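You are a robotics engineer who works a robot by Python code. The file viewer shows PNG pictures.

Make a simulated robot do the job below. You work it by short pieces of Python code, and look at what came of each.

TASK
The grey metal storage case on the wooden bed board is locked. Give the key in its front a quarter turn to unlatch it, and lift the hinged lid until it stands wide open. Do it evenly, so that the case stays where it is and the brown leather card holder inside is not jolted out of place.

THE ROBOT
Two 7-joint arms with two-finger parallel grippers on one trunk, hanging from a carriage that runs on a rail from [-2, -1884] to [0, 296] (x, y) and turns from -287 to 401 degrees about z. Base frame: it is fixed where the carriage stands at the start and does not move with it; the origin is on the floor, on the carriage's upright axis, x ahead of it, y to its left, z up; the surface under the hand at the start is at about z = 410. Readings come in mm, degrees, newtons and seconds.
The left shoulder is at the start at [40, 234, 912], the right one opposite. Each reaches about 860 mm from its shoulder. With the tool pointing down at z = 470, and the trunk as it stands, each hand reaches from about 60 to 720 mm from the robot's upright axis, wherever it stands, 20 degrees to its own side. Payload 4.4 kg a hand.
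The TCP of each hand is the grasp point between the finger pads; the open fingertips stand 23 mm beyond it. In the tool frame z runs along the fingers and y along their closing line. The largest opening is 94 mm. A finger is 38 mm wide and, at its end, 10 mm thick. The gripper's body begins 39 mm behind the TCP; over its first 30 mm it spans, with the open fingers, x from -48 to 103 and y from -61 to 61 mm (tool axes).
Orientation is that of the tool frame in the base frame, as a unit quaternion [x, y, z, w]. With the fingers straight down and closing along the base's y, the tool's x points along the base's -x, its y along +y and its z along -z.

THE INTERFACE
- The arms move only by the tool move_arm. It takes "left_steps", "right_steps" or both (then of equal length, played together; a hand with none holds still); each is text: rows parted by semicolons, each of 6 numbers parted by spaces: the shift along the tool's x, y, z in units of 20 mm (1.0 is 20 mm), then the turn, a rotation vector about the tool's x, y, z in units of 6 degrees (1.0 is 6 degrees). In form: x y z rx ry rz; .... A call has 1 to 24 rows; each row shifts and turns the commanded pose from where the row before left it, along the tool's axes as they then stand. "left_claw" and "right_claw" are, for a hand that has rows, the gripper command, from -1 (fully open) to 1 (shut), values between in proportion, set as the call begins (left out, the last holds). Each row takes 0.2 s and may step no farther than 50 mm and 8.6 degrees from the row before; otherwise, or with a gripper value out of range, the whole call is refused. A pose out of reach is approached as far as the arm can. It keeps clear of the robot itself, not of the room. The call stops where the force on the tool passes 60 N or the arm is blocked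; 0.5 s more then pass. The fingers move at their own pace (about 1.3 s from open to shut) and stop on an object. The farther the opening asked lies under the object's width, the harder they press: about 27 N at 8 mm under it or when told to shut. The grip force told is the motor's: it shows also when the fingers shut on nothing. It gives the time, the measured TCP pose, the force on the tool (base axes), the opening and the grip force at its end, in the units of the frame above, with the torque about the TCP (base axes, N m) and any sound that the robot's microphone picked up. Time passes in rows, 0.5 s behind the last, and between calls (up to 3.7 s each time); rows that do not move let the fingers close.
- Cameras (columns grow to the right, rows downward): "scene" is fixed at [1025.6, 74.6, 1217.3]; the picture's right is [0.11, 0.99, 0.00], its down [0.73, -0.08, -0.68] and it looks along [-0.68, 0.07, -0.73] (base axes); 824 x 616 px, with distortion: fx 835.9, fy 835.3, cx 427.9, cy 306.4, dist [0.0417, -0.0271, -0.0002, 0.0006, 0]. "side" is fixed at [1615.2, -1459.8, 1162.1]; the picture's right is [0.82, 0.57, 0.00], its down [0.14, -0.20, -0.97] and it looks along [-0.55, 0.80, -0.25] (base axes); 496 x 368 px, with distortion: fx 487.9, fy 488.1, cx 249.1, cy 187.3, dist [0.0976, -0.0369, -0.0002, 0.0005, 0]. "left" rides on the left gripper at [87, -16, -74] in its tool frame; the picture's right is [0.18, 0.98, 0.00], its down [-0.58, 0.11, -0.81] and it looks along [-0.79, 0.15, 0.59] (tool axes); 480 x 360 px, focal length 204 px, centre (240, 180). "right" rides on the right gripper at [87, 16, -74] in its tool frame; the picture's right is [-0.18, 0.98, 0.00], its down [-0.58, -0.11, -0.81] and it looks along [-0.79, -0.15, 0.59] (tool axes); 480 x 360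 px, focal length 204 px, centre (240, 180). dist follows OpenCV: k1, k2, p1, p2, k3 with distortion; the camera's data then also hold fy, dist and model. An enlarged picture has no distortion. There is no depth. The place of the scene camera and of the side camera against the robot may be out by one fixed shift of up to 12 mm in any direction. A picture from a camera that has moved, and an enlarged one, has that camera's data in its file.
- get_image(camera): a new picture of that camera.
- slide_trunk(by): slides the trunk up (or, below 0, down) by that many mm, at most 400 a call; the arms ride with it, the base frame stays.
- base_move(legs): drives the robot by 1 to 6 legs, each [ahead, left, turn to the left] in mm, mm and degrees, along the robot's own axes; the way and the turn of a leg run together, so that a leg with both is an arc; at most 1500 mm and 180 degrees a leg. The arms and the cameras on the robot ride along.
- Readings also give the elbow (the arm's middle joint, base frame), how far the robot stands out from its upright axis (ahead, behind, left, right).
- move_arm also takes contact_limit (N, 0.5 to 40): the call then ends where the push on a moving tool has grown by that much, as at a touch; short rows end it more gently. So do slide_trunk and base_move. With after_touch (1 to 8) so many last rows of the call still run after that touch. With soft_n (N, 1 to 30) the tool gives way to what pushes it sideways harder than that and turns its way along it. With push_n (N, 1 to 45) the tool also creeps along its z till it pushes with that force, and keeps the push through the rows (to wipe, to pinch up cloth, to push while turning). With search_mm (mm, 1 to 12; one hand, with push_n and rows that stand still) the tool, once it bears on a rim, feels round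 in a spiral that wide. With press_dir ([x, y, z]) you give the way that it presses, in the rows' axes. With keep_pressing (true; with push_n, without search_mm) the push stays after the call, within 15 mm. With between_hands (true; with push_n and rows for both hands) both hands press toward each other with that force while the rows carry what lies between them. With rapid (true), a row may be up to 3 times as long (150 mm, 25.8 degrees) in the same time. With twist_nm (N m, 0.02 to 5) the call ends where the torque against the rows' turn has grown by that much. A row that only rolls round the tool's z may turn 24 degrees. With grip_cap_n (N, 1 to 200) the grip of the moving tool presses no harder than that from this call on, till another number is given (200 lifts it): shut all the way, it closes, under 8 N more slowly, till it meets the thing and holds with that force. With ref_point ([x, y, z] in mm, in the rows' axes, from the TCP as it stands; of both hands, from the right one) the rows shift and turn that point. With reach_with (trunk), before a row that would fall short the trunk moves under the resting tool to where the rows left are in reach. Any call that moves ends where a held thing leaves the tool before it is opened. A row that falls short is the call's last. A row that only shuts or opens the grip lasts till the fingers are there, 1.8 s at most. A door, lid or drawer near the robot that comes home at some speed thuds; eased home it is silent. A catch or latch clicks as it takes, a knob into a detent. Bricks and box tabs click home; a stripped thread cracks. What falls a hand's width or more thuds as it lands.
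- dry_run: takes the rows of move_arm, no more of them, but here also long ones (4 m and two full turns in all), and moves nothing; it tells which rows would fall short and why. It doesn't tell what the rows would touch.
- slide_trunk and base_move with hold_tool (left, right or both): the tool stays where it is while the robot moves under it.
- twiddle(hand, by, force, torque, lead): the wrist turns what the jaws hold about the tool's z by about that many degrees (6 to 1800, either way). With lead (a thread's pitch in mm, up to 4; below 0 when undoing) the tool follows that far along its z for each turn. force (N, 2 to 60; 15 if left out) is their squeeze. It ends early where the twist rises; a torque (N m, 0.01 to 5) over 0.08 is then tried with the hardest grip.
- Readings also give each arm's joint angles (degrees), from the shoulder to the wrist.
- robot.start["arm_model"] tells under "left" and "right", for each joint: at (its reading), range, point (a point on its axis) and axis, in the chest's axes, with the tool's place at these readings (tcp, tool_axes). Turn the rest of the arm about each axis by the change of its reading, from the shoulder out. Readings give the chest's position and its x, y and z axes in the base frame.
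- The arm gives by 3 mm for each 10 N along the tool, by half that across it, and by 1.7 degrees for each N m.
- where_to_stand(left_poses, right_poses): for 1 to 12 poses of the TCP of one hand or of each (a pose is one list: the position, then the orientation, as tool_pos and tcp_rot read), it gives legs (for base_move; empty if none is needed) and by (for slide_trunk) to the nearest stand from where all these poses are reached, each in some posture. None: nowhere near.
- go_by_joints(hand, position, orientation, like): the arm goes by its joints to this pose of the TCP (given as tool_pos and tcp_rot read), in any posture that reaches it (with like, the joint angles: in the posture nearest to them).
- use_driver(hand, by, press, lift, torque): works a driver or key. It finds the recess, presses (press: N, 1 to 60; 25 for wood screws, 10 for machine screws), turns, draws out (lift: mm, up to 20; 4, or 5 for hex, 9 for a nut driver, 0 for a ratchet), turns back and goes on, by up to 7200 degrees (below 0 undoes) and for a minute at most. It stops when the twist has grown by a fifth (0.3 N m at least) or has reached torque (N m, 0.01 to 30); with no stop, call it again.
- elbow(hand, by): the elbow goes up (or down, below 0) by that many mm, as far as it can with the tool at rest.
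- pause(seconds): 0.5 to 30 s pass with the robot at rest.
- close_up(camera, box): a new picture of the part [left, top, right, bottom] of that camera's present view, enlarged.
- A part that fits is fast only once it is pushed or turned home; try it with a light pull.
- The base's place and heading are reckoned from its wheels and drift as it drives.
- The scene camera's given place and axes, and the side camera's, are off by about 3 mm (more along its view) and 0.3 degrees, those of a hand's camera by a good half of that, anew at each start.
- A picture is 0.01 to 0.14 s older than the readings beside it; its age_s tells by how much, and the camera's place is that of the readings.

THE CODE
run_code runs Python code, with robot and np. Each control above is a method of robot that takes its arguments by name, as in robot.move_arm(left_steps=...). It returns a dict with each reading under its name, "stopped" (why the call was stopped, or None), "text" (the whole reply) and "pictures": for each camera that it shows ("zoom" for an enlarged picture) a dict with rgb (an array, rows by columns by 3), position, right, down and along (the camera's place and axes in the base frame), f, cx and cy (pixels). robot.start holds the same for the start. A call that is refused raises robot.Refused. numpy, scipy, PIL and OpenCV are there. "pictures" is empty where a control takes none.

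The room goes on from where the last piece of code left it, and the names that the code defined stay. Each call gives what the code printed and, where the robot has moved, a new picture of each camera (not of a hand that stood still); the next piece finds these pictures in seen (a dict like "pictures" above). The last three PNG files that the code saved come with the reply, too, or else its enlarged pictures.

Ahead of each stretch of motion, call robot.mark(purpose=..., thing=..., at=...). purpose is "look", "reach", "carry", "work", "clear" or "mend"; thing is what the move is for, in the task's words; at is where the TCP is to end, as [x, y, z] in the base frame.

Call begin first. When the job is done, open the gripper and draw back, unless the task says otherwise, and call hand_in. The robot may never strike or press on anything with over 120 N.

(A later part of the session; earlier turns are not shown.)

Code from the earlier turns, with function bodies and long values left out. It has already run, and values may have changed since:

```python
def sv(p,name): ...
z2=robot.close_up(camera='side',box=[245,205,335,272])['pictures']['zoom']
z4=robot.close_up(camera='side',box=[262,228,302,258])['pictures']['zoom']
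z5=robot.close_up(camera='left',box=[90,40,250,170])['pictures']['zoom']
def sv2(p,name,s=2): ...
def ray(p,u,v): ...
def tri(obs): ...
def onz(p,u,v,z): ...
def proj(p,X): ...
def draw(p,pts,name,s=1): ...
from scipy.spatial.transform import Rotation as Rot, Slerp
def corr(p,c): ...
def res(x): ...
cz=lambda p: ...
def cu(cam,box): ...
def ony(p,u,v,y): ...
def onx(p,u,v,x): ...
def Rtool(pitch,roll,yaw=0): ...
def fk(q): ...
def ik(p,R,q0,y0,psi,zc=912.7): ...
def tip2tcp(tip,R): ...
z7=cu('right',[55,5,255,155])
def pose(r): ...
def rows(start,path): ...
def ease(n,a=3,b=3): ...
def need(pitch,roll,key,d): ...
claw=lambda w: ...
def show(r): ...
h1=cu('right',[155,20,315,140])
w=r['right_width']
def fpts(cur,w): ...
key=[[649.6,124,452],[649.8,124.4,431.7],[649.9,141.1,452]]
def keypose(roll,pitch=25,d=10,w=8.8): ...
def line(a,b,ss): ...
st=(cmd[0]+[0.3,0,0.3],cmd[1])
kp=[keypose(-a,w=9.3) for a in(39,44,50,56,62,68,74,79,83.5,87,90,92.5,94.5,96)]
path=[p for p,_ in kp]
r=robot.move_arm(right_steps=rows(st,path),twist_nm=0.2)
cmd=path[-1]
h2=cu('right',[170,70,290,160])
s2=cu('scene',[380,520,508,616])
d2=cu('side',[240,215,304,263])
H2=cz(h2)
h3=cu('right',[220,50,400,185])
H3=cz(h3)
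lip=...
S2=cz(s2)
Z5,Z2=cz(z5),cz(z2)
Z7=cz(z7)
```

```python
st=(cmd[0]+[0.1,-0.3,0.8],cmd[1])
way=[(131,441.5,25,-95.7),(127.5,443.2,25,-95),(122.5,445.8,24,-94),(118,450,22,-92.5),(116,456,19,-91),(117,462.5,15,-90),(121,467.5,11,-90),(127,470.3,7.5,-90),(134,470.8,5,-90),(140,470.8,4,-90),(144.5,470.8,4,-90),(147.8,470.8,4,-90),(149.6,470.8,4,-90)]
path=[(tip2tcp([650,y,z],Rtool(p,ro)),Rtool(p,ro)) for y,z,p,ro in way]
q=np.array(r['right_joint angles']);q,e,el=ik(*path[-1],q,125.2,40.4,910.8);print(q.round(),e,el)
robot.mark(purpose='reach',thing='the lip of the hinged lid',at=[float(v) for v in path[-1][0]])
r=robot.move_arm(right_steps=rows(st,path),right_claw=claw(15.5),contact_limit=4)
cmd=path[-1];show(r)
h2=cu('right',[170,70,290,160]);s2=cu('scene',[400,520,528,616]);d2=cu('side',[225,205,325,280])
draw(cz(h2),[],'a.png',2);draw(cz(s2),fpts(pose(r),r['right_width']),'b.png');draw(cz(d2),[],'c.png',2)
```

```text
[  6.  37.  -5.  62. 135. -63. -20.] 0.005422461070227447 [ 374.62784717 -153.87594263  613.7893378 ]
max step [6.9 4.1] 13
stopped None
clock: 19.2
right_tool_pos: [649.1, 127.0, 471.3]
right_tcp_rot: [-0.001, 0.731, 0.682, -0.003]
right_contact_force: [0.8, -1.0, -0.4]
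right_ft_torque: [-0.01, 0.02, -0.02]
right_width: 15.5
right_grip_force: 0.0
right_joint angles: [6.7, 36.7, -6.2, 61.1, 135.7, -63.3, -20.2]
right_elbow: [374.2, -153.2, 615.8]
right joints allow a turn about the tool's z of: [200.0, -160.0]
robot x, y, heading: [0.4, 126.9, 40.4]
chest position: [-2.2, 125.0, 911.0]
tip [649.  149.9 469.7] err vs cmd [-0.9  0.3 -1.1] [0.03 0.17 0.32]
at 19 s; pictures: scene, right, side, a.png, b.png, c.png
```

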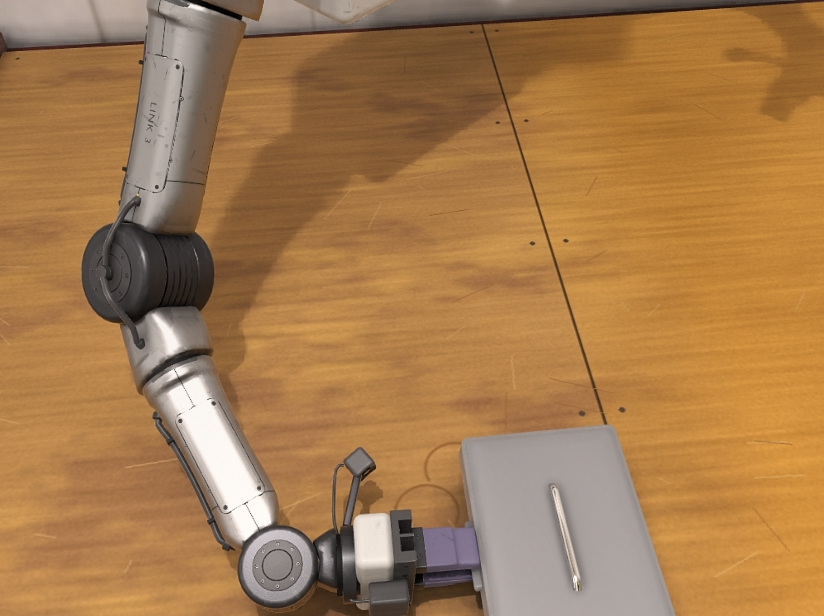

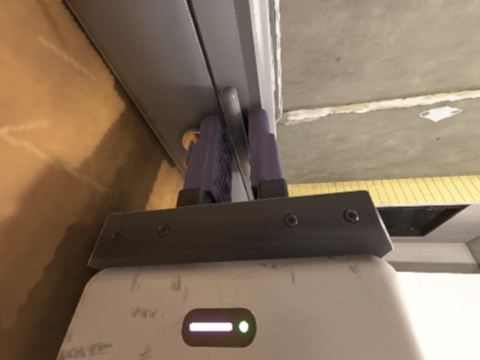

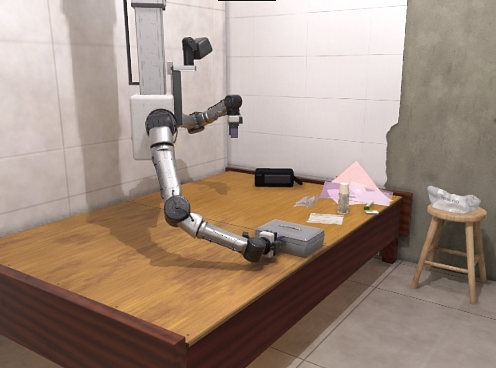

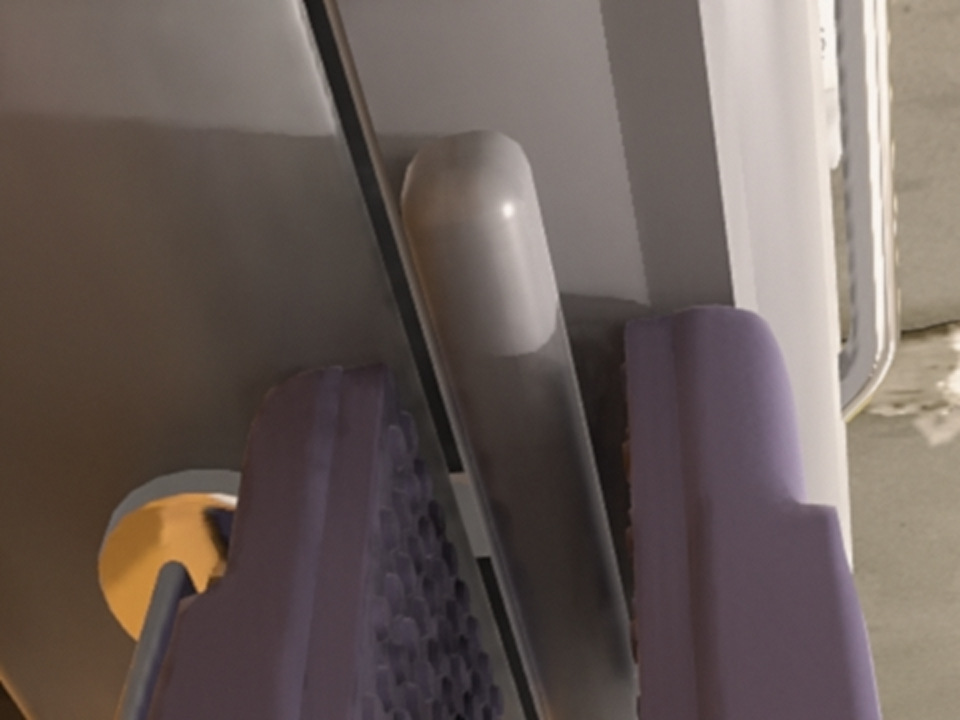

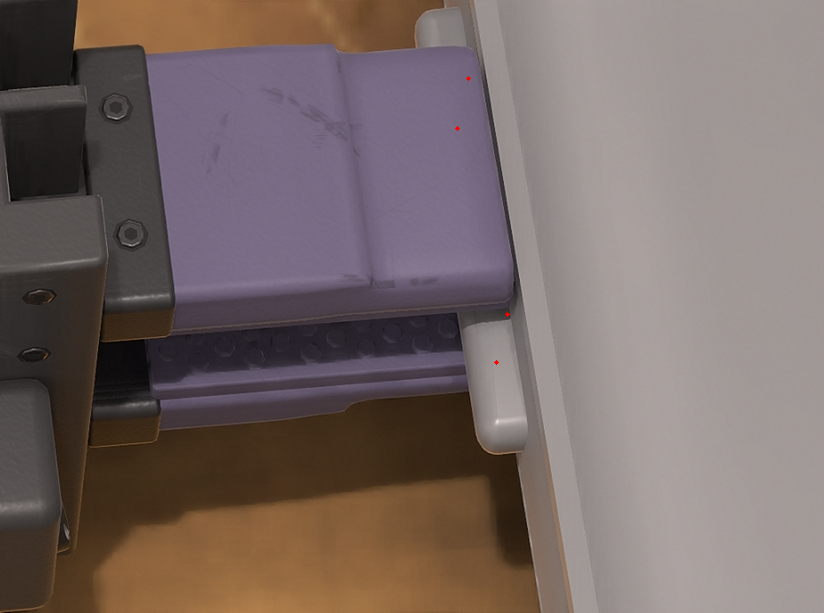

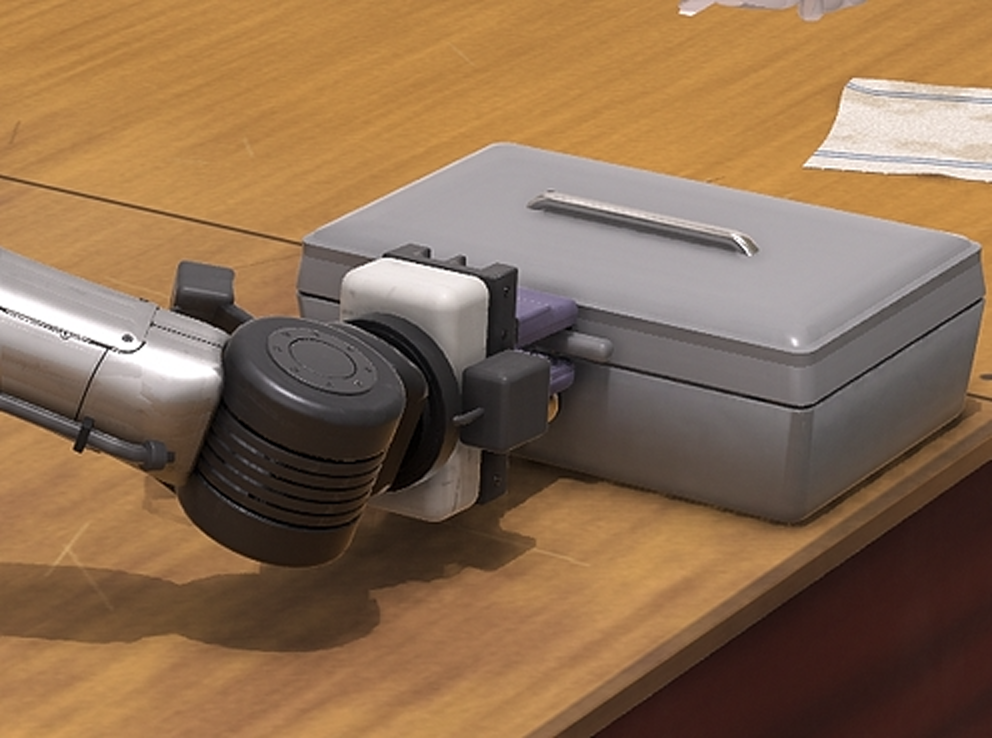

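```python
robot.mark(purpose='reach',thing='the lip of the hinged lid',at=[float(v) for v in cmd[0]])
r=robot.move_arm(right_steps='0 0 0 0 0 0',right_claw=1,grip_cap_n=20)
show(r)
HG=np.array([650,319.5,462.]);TIP0=np.array([650,149.7,470.6])
def lidpose(a,dv=0,du=0):
    R=Rtool(max(a,4),-90)
    return tip2tcp(HG+Rot.from_euler('x',-a,degrees=True).apply(TIP0+[0,-du,dv]-HG),R),R
if 3<r['right_width']<11:
    path=[lidpose(a) for a in(0.4,1.1,2,3,4)]
    robot.mark(purpose='work',thing='the hinged lid',at=[float(v) for v in path[-1][0]])
    r=robot.move_arm(right_steps=rows(cmd,path),contact_limit=8)
    cmd=path[-1];show(r)
h2=cu('right',[170,70,290,160]);s2=cu('scene',[420,400,700,616]);d2=cu('side',[235,205,335,280])
draw(cz(h2),[],'a.png',2);draw(cz(s2),[],'b.png');draw(cz(d2),[],'c.png',2)
```

```text
stopped None
clock: 20.4
right_tool_pos: [649.0, 126.8, 471.3]
right_tcp_rot: [-0.002, 0.73, 0.683, -0.001]
right_contact_force: [0.3, 0.2, 0.5]
right_mean force: [-0.09, -0.39, 0.28]
right_ft_torque: [0.03, -0.02, -0.03]
right_width: 8.1
right_grip_force: 20.5
right_joint angles: [6.6, 36.7, -6.1, 61.0, 135.8, -63.5, -20.4]
right_elbow: [374.2, -153.2, 615.8]
right joints allow a turn about the tool's z of: [200.0, -160.0]
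robot x, y, heading: [0.4, 126.9, 40.4]
chest position: [-2.2, 125.2, 911.0]
tip [648.9 149.7 469.8] err vs cmd [-1.   0.1 -1.1] [ 0.19 -0.07  0.25]
max step [3. 0.] 5
stopped None
clock: 21.8
right_tool_pos: [648.6, 127.2, 482.9]
right_tcp_rot: [0.0, 0.732, 0.682, -0.001]
right_contact_force: [-1.3, -1.3, -3.1]
right_ft_torque: [-0.14, 0.0, -0.15]
right_width: 7.9
right_grip_force: 19.6
right_joint angles: [5.8, 37.6, -5.8, 63.9, 135.5, -61.9, -18.4]
right_elbow: [373.7, -162.1, 619.8]
right joints allow a turn about the tool's z of: [200.0, -160.0]
robot x, y, heading: [0.4, 126.9, 40.4]
chest position: [-1.3, 123.3, 912.2]
tip [648.6 150.1 481.3] err vs cmd [-1.4 -0.6 -1.1] [-0.05  0.08  0.08]
at 22 s; pictures: scene, right, side, a.png, b.png, c.png
```

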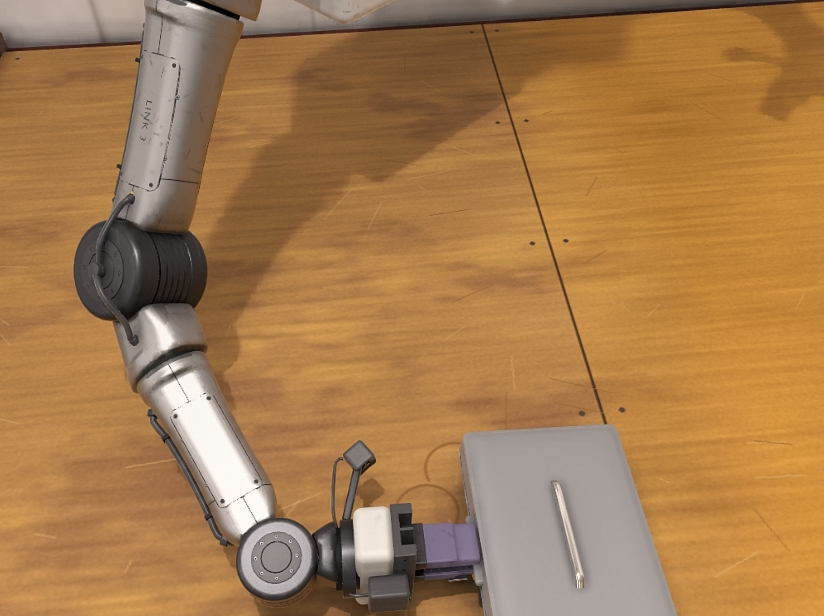

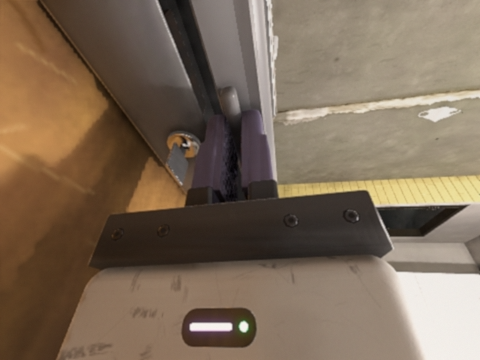

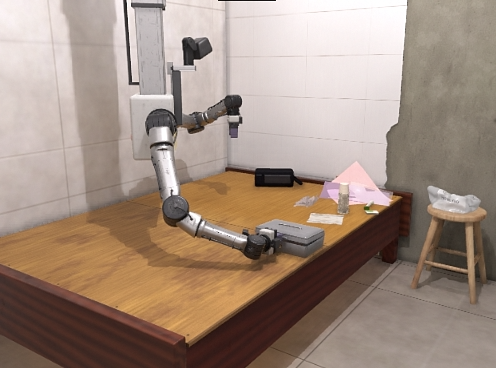

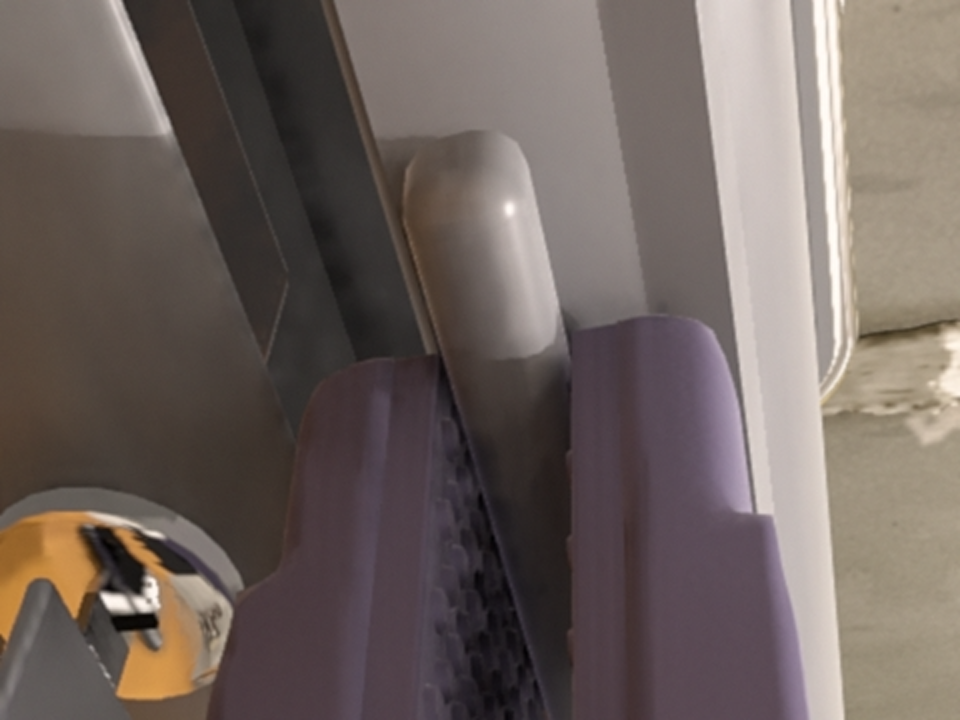

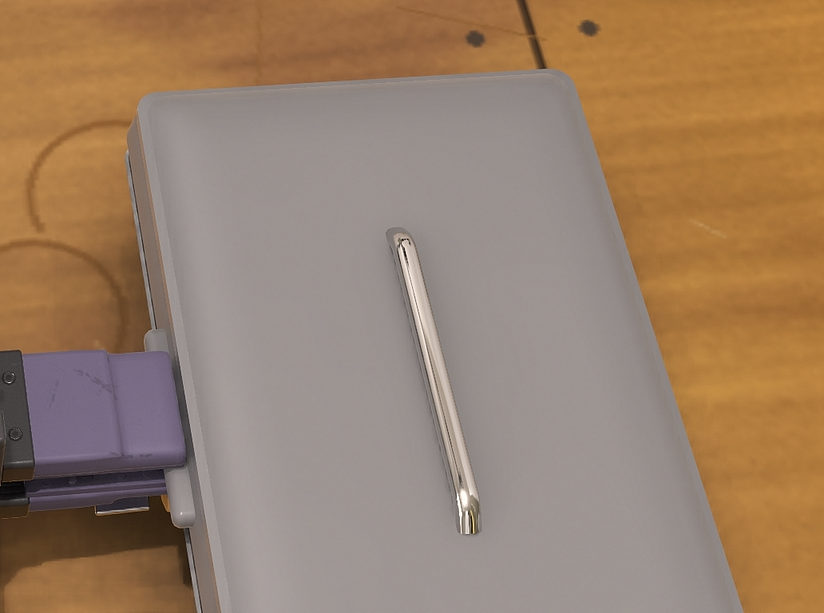

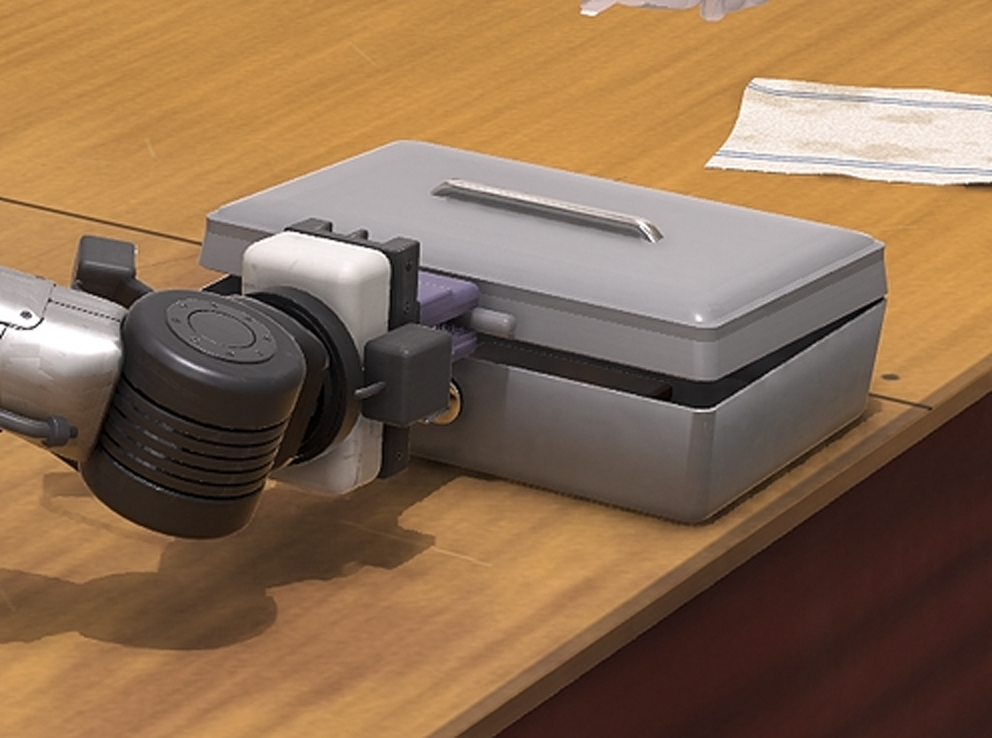

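```python
dr=robot.dry_run(right_steps=rows(cmd,[lidpose(a) for a in np.linspace(9,115,22)]))['text'];print(dr)
h_ref=h2
path=[lidpose(4+41*s) for s in ease(16,2,2)]
robot.mark(purpose='work',thing='the hinged lid',at=[float(v) for v in path[-1][0]])
r=robot.move_arm(right_steps=rows(cmd,path))
cmd=path[-1];show(r)
print('force in tool axes',pose(r)[1].inv().apply(r['right_contact_force']).round(1))
h2=cu('right',[170,70,290,160]);s2=cu('scene',[420,400,700,616]);d2=cu('side',[235,185,355,275])
draw(cz(h2),[],'a.png',2);draw(cz(s2),[],'b.png');draw(cz(d2),[],'c.png',2)
```

```text
max step [17.  5.] 22
every row is in reach
max step [9.9 2.9] 16
stopped None
clock: 25.3
right_tool_pos: [649.2, 186.9, 604.7]
right_tcp_rot: [0.001, 0.924, 0.383, 0.0]
right_contact_force: [-2.9, -3.0, 2.3]
right_ft_torque: [-0.01, -0.06, -0.37]
right_width: 7.9
right_grip_force: 19.6
right_joint angles: [29.5, 63.3, -40.7, 96.2, 92.2, -46.0, 51.8]
right_elbow: [477.9, -199.1, 762.9]
right joints allow a turn about the tool's z of: [120.0, -220.0]
robot x, y, heading: [0.4, 126.9, 40.4]
chest position: [-1.1, 122.8, 912.0]
tip [649.2 203.2 588.4] err vs cmd [-0.8 -2.4  0.3] [ 0.03  0.04 -0.11]
force in tool axes [ 2.9 -0.5 -3.8]
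at 25 s; pictures: scene, right, side, a.png, b.png, c.png
```

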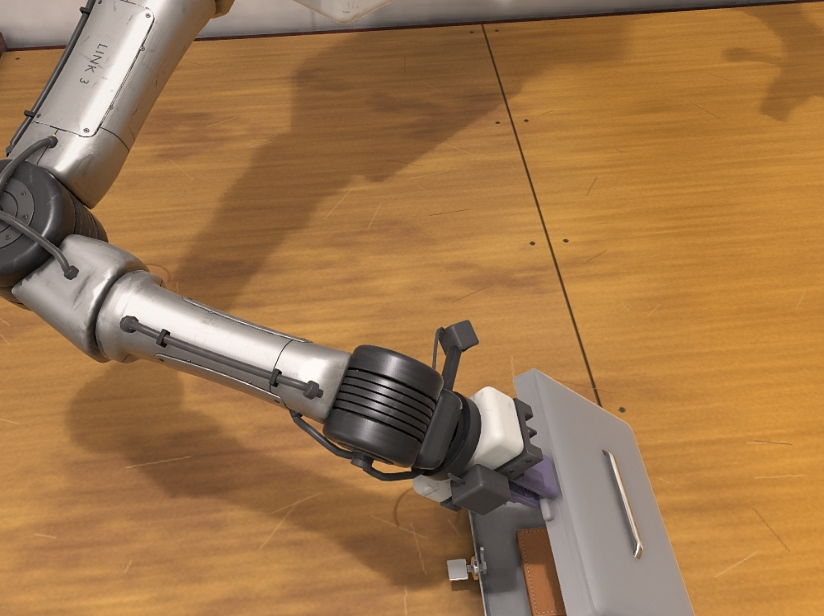

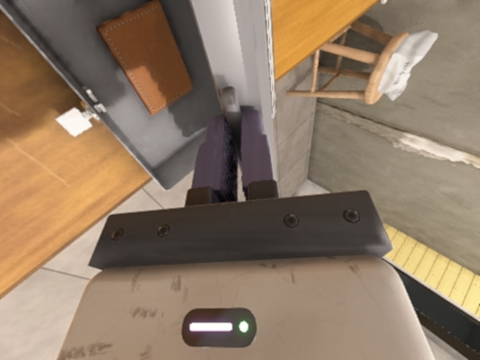

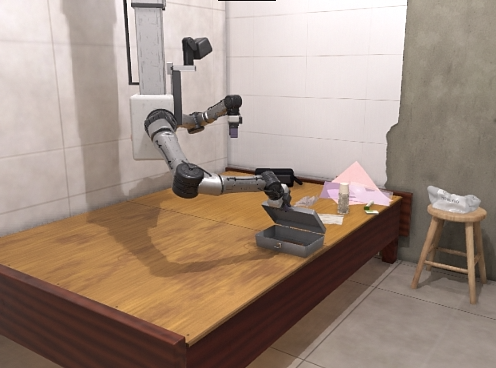

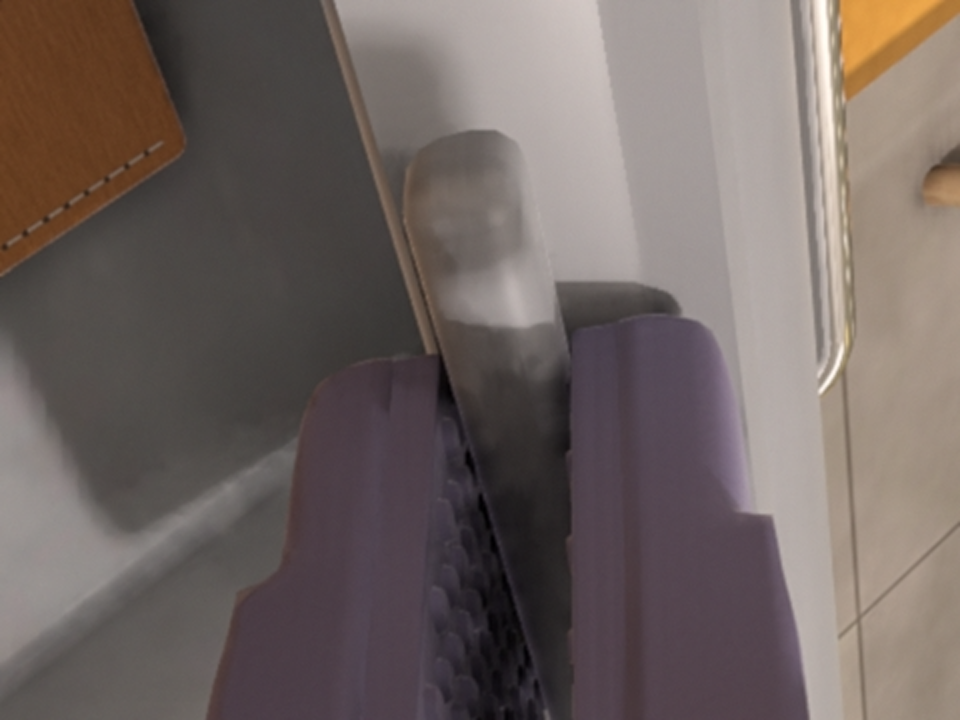

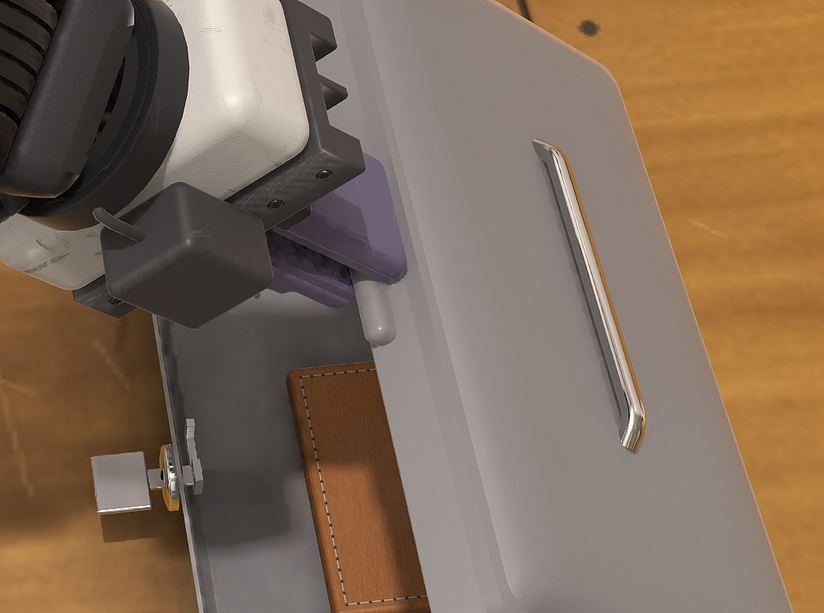

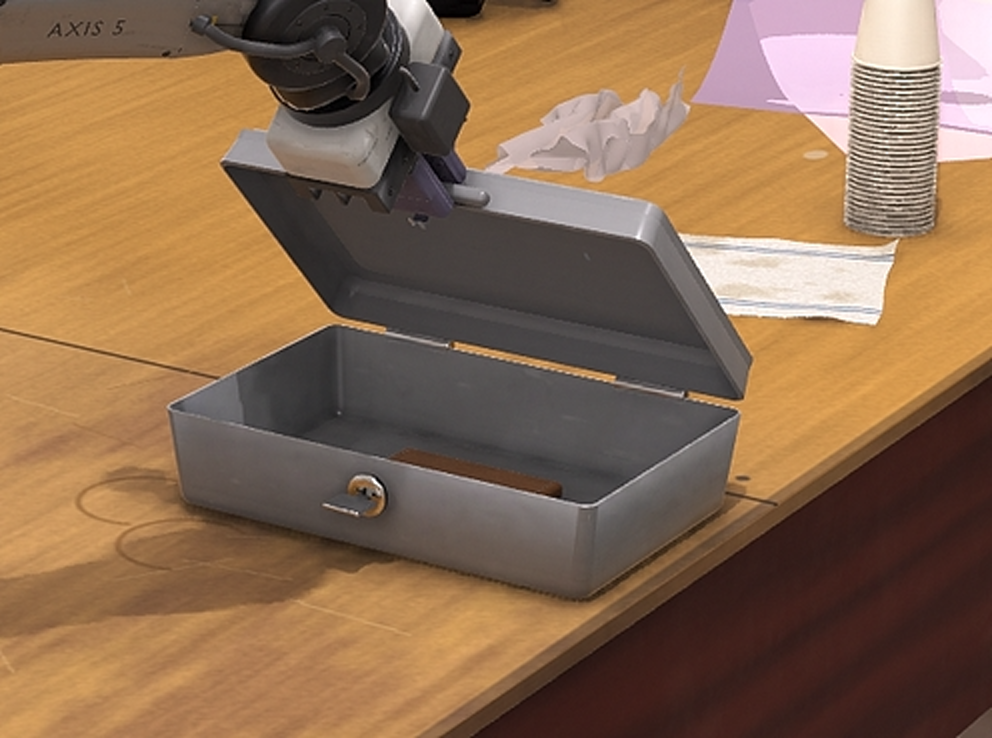

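```python
print('hinge',ony(cz(d2),684/2,394/2,319.5),ony(cz(d2),452/2,345/2,319.5))
s45=s2;d45=d2
def lp(a,dv=0,du=0):
    k=min(1,max(0,(a-45)/30));p,R=lidpose(a,dv,du+1.0*k);return p+[-0.6*k,0,0],R
path=[lp(45+47*s) for s in ease(19,2,3)]
robot.mark(purpose='work',thing='the hinged lid',at=[float(v) for v in path[-1][0]])
r=robot.move_arm(right_steps=rows(cmd,path))
cmd=path[-1];show(r)
print('force in tool axes',pose(r)[1].inv().apply(r['right_contact_force']).round(1))
def hingetorque(r):
    return (np.cross((np.array(r['right_tool_pos'])-HG)/1000,r.get('right_mean force',r['right_contact_force']))+r['right_ft_torque'])[0]
print('closing torque of lid on hand',hingetorque(r))
h2=cu('right',[170,70,290,160]);s2=cu('scene',[420,400,700,616]);d2=cu('side',[235,185,355,275])
draw(cz(h2),[],'a.png',2);draw(cz(s2),[],'b.png');draw(cz(d2),[],'c.png',2)
```

```text
hinge [738.9 319.5 463. ] [600.2 319.5 463. ]
max step [9.6 2.8] 19
stopped None
clock: 29.5
right_tool_pos: [648.6, 335.4, 656.6]
right_tcp_rot: [0.001, 1.0, -0.02, 0.0]
right_contact_force: [2.4, 0.9, 2.3]
right_ft_torque: [-0.01, 0.07, -0.22]
right_width: 7.9
right_grip_force: 19.7
right_joint angles: [66.2, 32.4, -62.3, 72.5, 65.8, -99.1, 74.2]
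right_elbow: [531.9, 35.6, 791.6]
right joints allow a turn about the tool's z of: [110.0, -250.0]
robot x, y, heading: [0.4, 126.9, 40.4]
chest position: [0.7, 124.3, 912.3]
tip [648.6 334.5 633.6] err vs cmd [-0.8  0.5  1.2] [-0.29 -0.   -0.11]
force in tool axes [-2.4  0.8 -2.3]
closing torque of lid on hand -0.1485700000000001
at 29 s; pictures: scene, right, side, a.png, b.png, c.png
```

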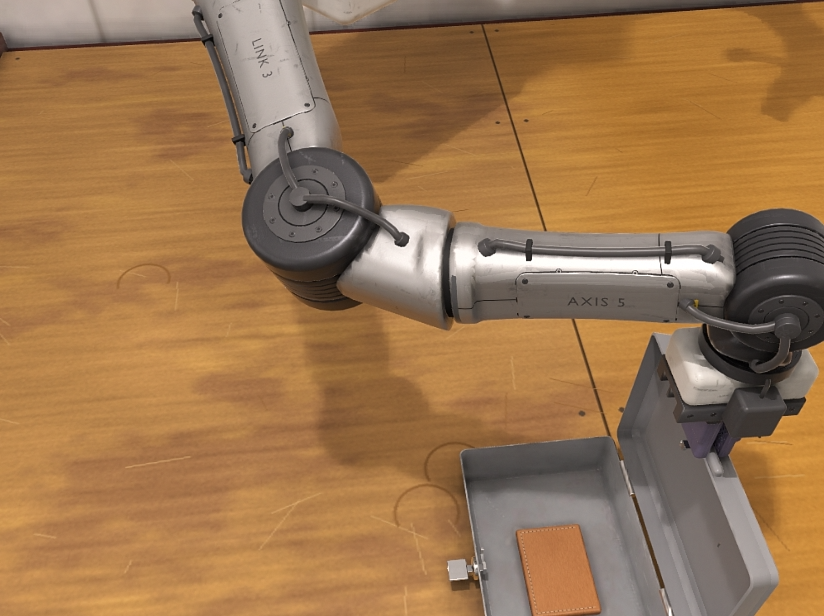

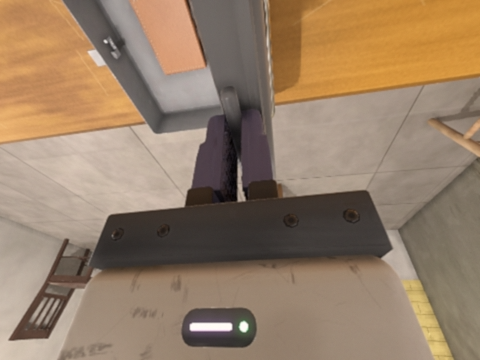

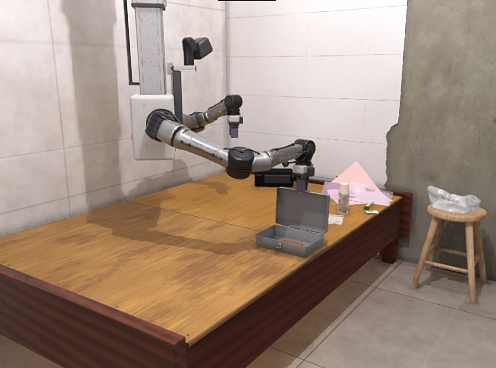

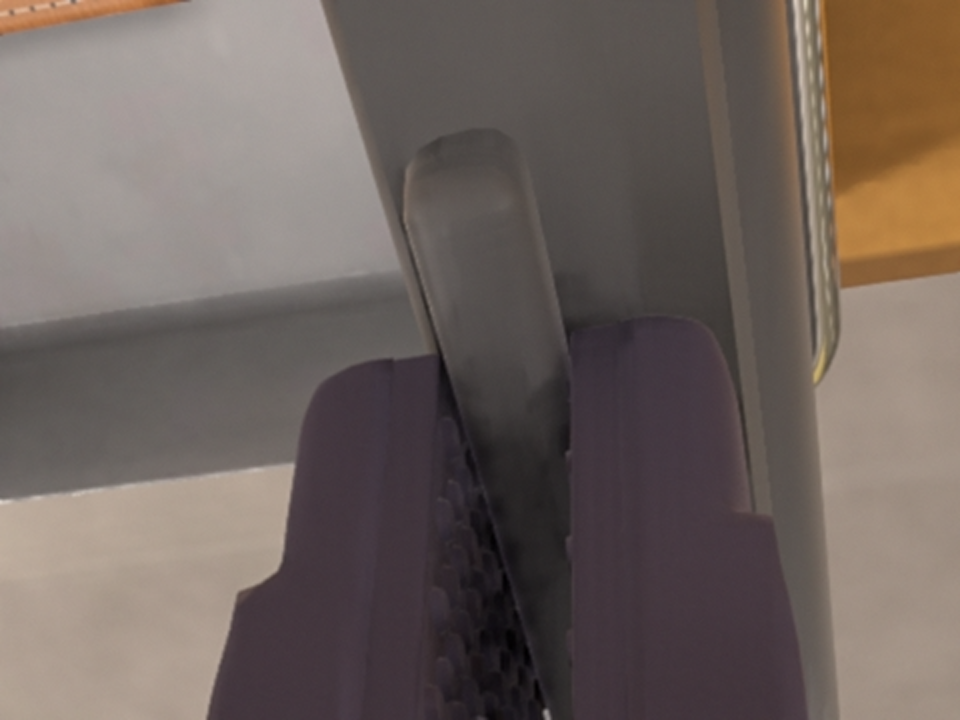

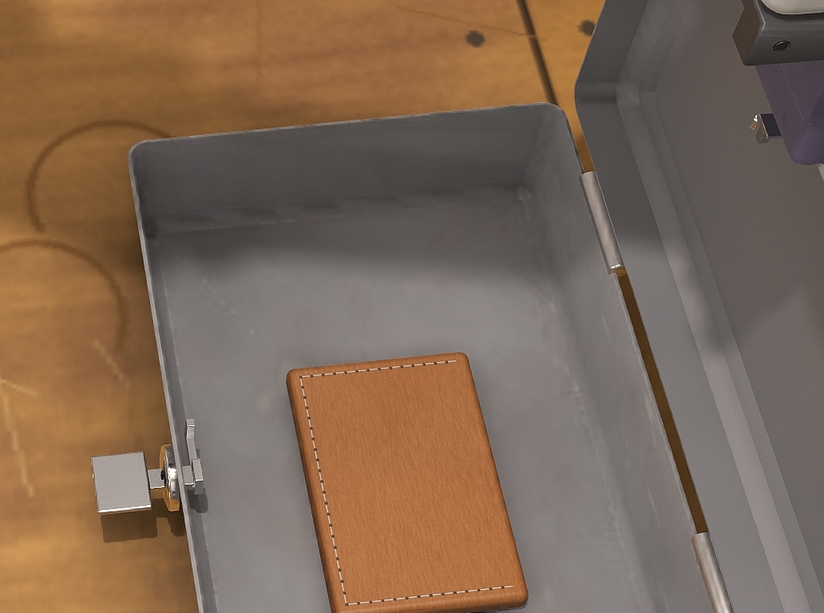

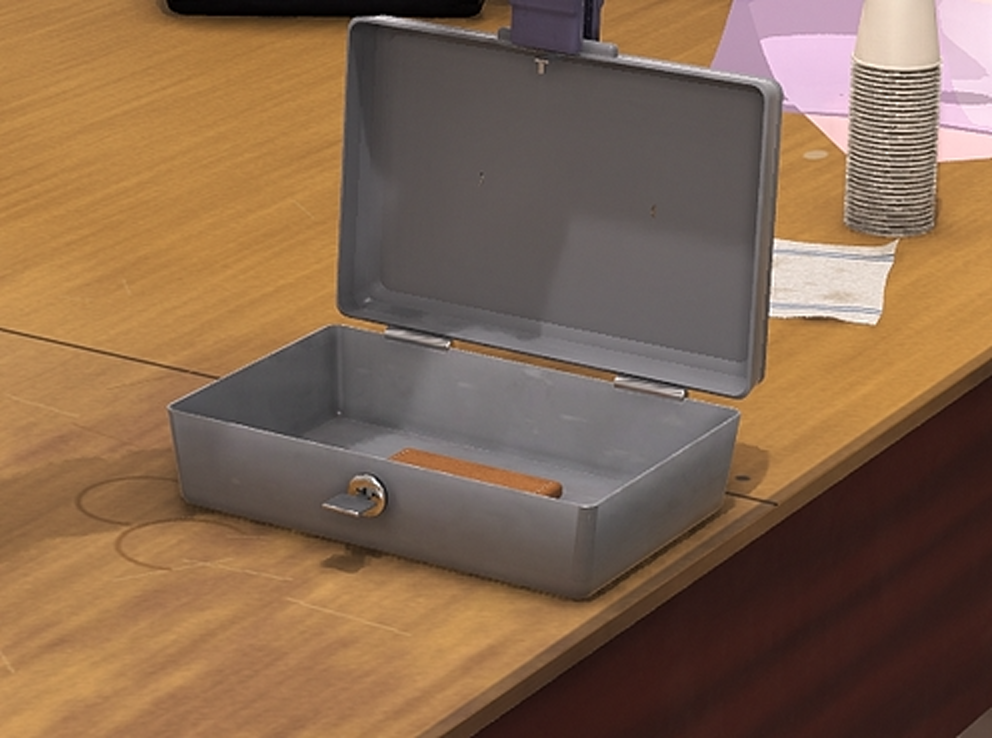

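```python
path=[lp(a,dv) for a,dv in((92.5,-0.5),(93.5,-2),(95.5,-6),(97.5,-10),(99,-12),(100.3,-12),(101.6,-12),(102.9,-12),(104.1,-12),(105,-12))]
robot.mark(purpose='work',thing='the hinged lid',at=[float(v) for v in path[-1][0]])
r=robot.move_arm(right_steps=rows(cmd,path),right_claw=claw(32))
cmd=path[-1];show(r)
print('force in tool axes',pose(r)[1].inv().apply(r['right_contact_force']).round(1),hingetorque(r))
h2=cu('right',[170,70,310,175]);s2=cu('scene',[424,316,824,616]);d2=cu('side',[235,180,355,270])
draw(cz(h2),[],'a.png',2);draw(cz(s2),[],'b.png');draw(cz(d2),[],'c.png',2)
```

```text
max step [4.4 2. ] 10
stopped None
clock: 31.7
right_tool_pos: [648.0, 367.2, 650.8]
right_tcp_rot: [-0.003, 0.991, -0.133, -0.001]
right_contact_force: [0.9, 1.6, 3.5]
right_ft_torque: [-0.04, 0.03, -0.02]
right_width: 31.8
right_grip_force: 0.1
right_joint angles: [71.2, 21.6, -68.2, 56.2, 62.4, -106.4, 70.2]
right_elbow: [512.8, 108.4, 810.1]
right joints allow a turn about the tool's z of: [110.0, -240.0]
robot x, y, heading: [0.4, 126.9, 40.4]
chest position: [0.3, 124.3, 912.3]
tip [648.  361.1 628.6] err vs cmd [-1.4  0.8  0.7] [-0.29  0.16  0.33]
force in tool axes [-0.9  0.6 -3.8] -0.17513
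at 32 s; pictures: scene, right, side, a.png, b.png, c.png
```

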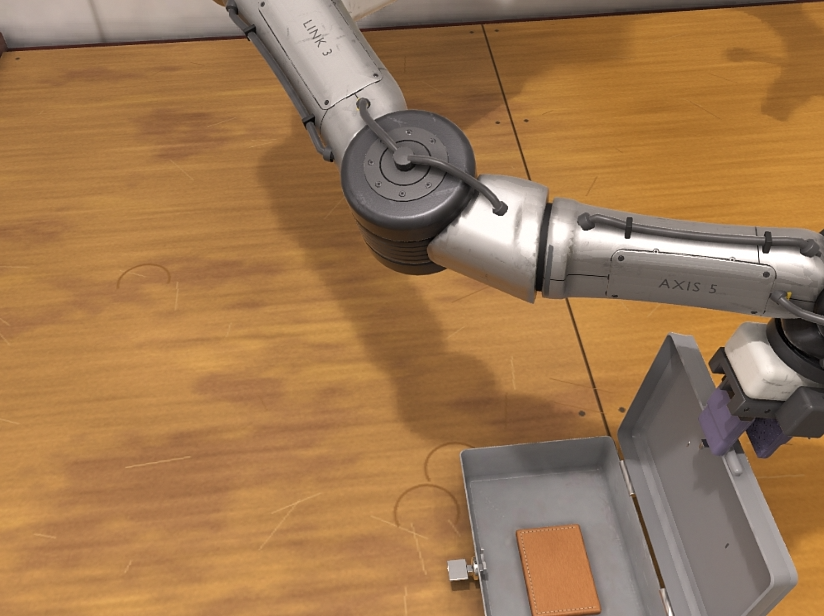

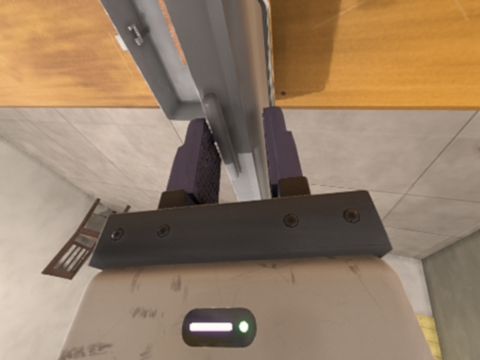

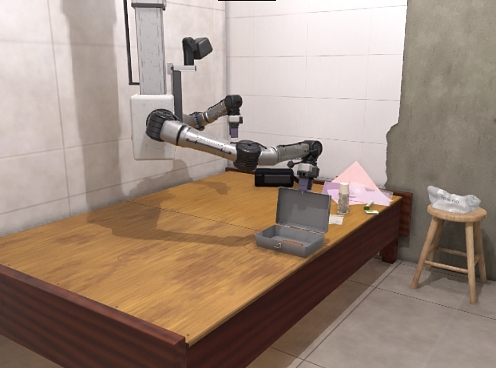

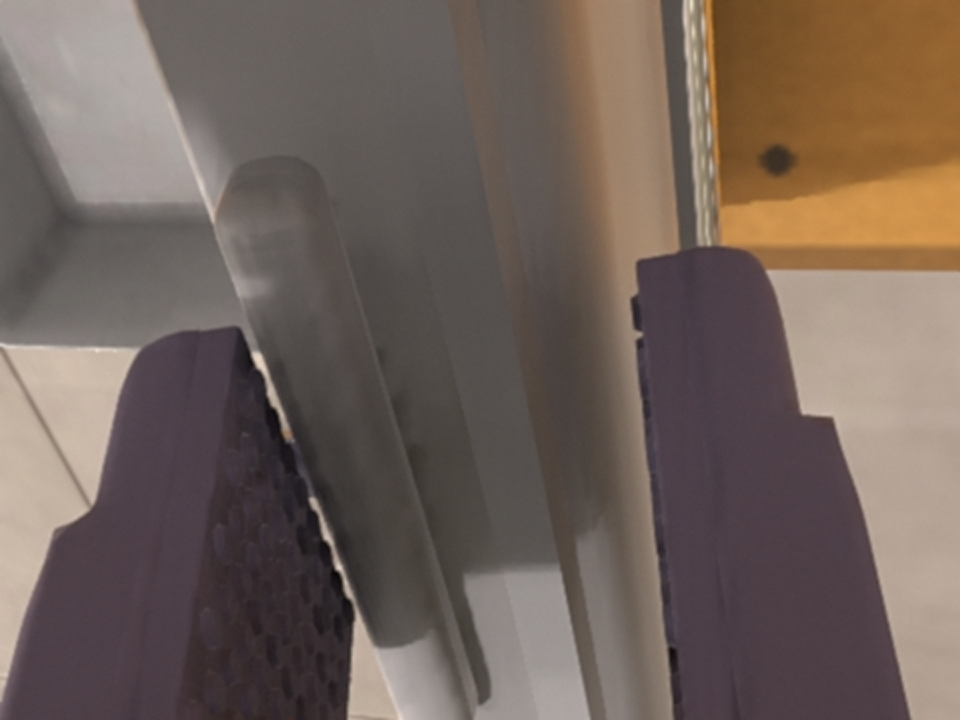

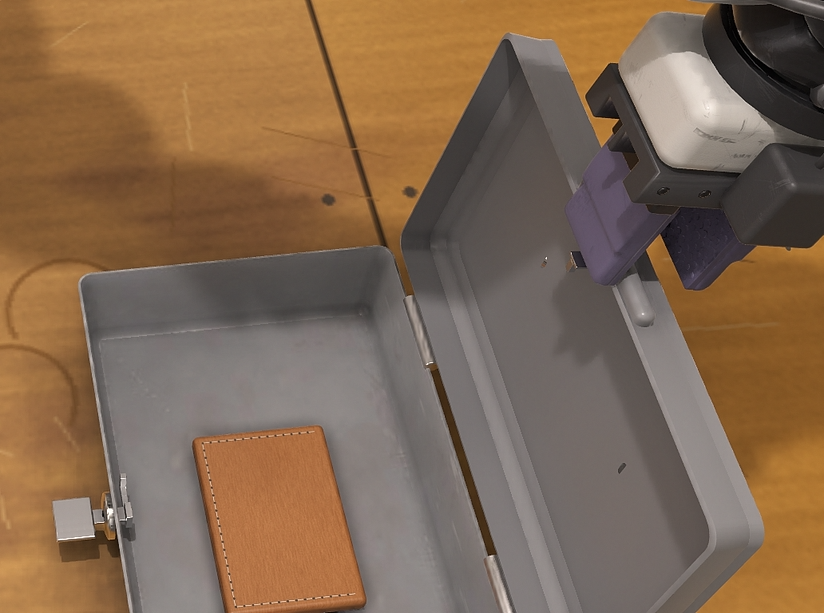

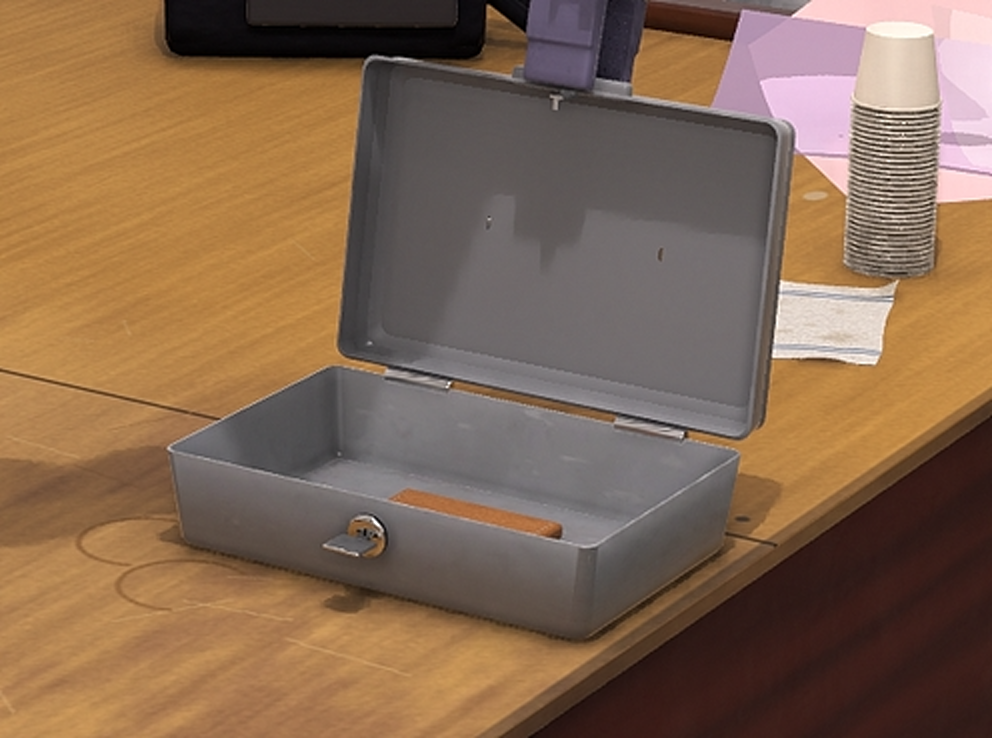

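```python
s105=s2
r=robot.pause(seconds=1);show(r)
print('force in tool axes',pose(r)[1].inv().apply(r.get('right_mean force',r['right_contact_force'])).round(2),hingetorque(r))
s3=cu('scene',[680,400,800,490]);d3=cu('side',[280,175,336,217]);h3=cu('right',[170,70,310,175])
def lidpts(a):
    L=[[x,y,z] for x in(615,685) for y in(144,151.5) for z in(466.5,474.5)]+[[x,151.5,463.5] for x in(540,580,700,760)]+[[x,154,487] for x in(540,580,631,669,700,760)]
    H=np.array([650,319.5,463]);return list(H+Rot.from_euler('x',-a,degrees=True).apply(np.array(L)-H))
pp=lidpts(98)+fpts(pose(r),r['right_width'])
draw(cz(s3),pp,'a.png');draw(cz(d3),pp,'b.png',2);draw(cz(h3),pp,'c.png',2)
```

```text
stopped None
clock: 32.7
right_tool_pos: [648.0, 367.1, 650.9]
right_tcp_rot: [-0.002, 0.991, -0.133, 0.0]
right_contact_force: [0.2, 1.1, 2.9]
right_mean force: [0.93, 1.15, 2.45]
right_ft_torque: [-0.06, 0.02, -0.02]
right_width: 31.8
right_grip_force: 0.0
right_joint angles: [71.2, 21.7, -68.2, 56.3, 62.4, -106.4, 70.3]
right_elbow: [512.8, 108.4, 810.1]
robot x, y, heading: [0.4, 126.9, 40.4]
chest position: [0.4, 124.1, 912.3]
tip [648.  361.  628.7] err vs cmd [-1.4  0.7  0.8] [-0.29  0.03  0.23]
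force in tool axes [-0.93  0.46 -2.67] -0.1606149999999999
at 33 s; pictures: scene, side, a.png, b.png, c.png
```

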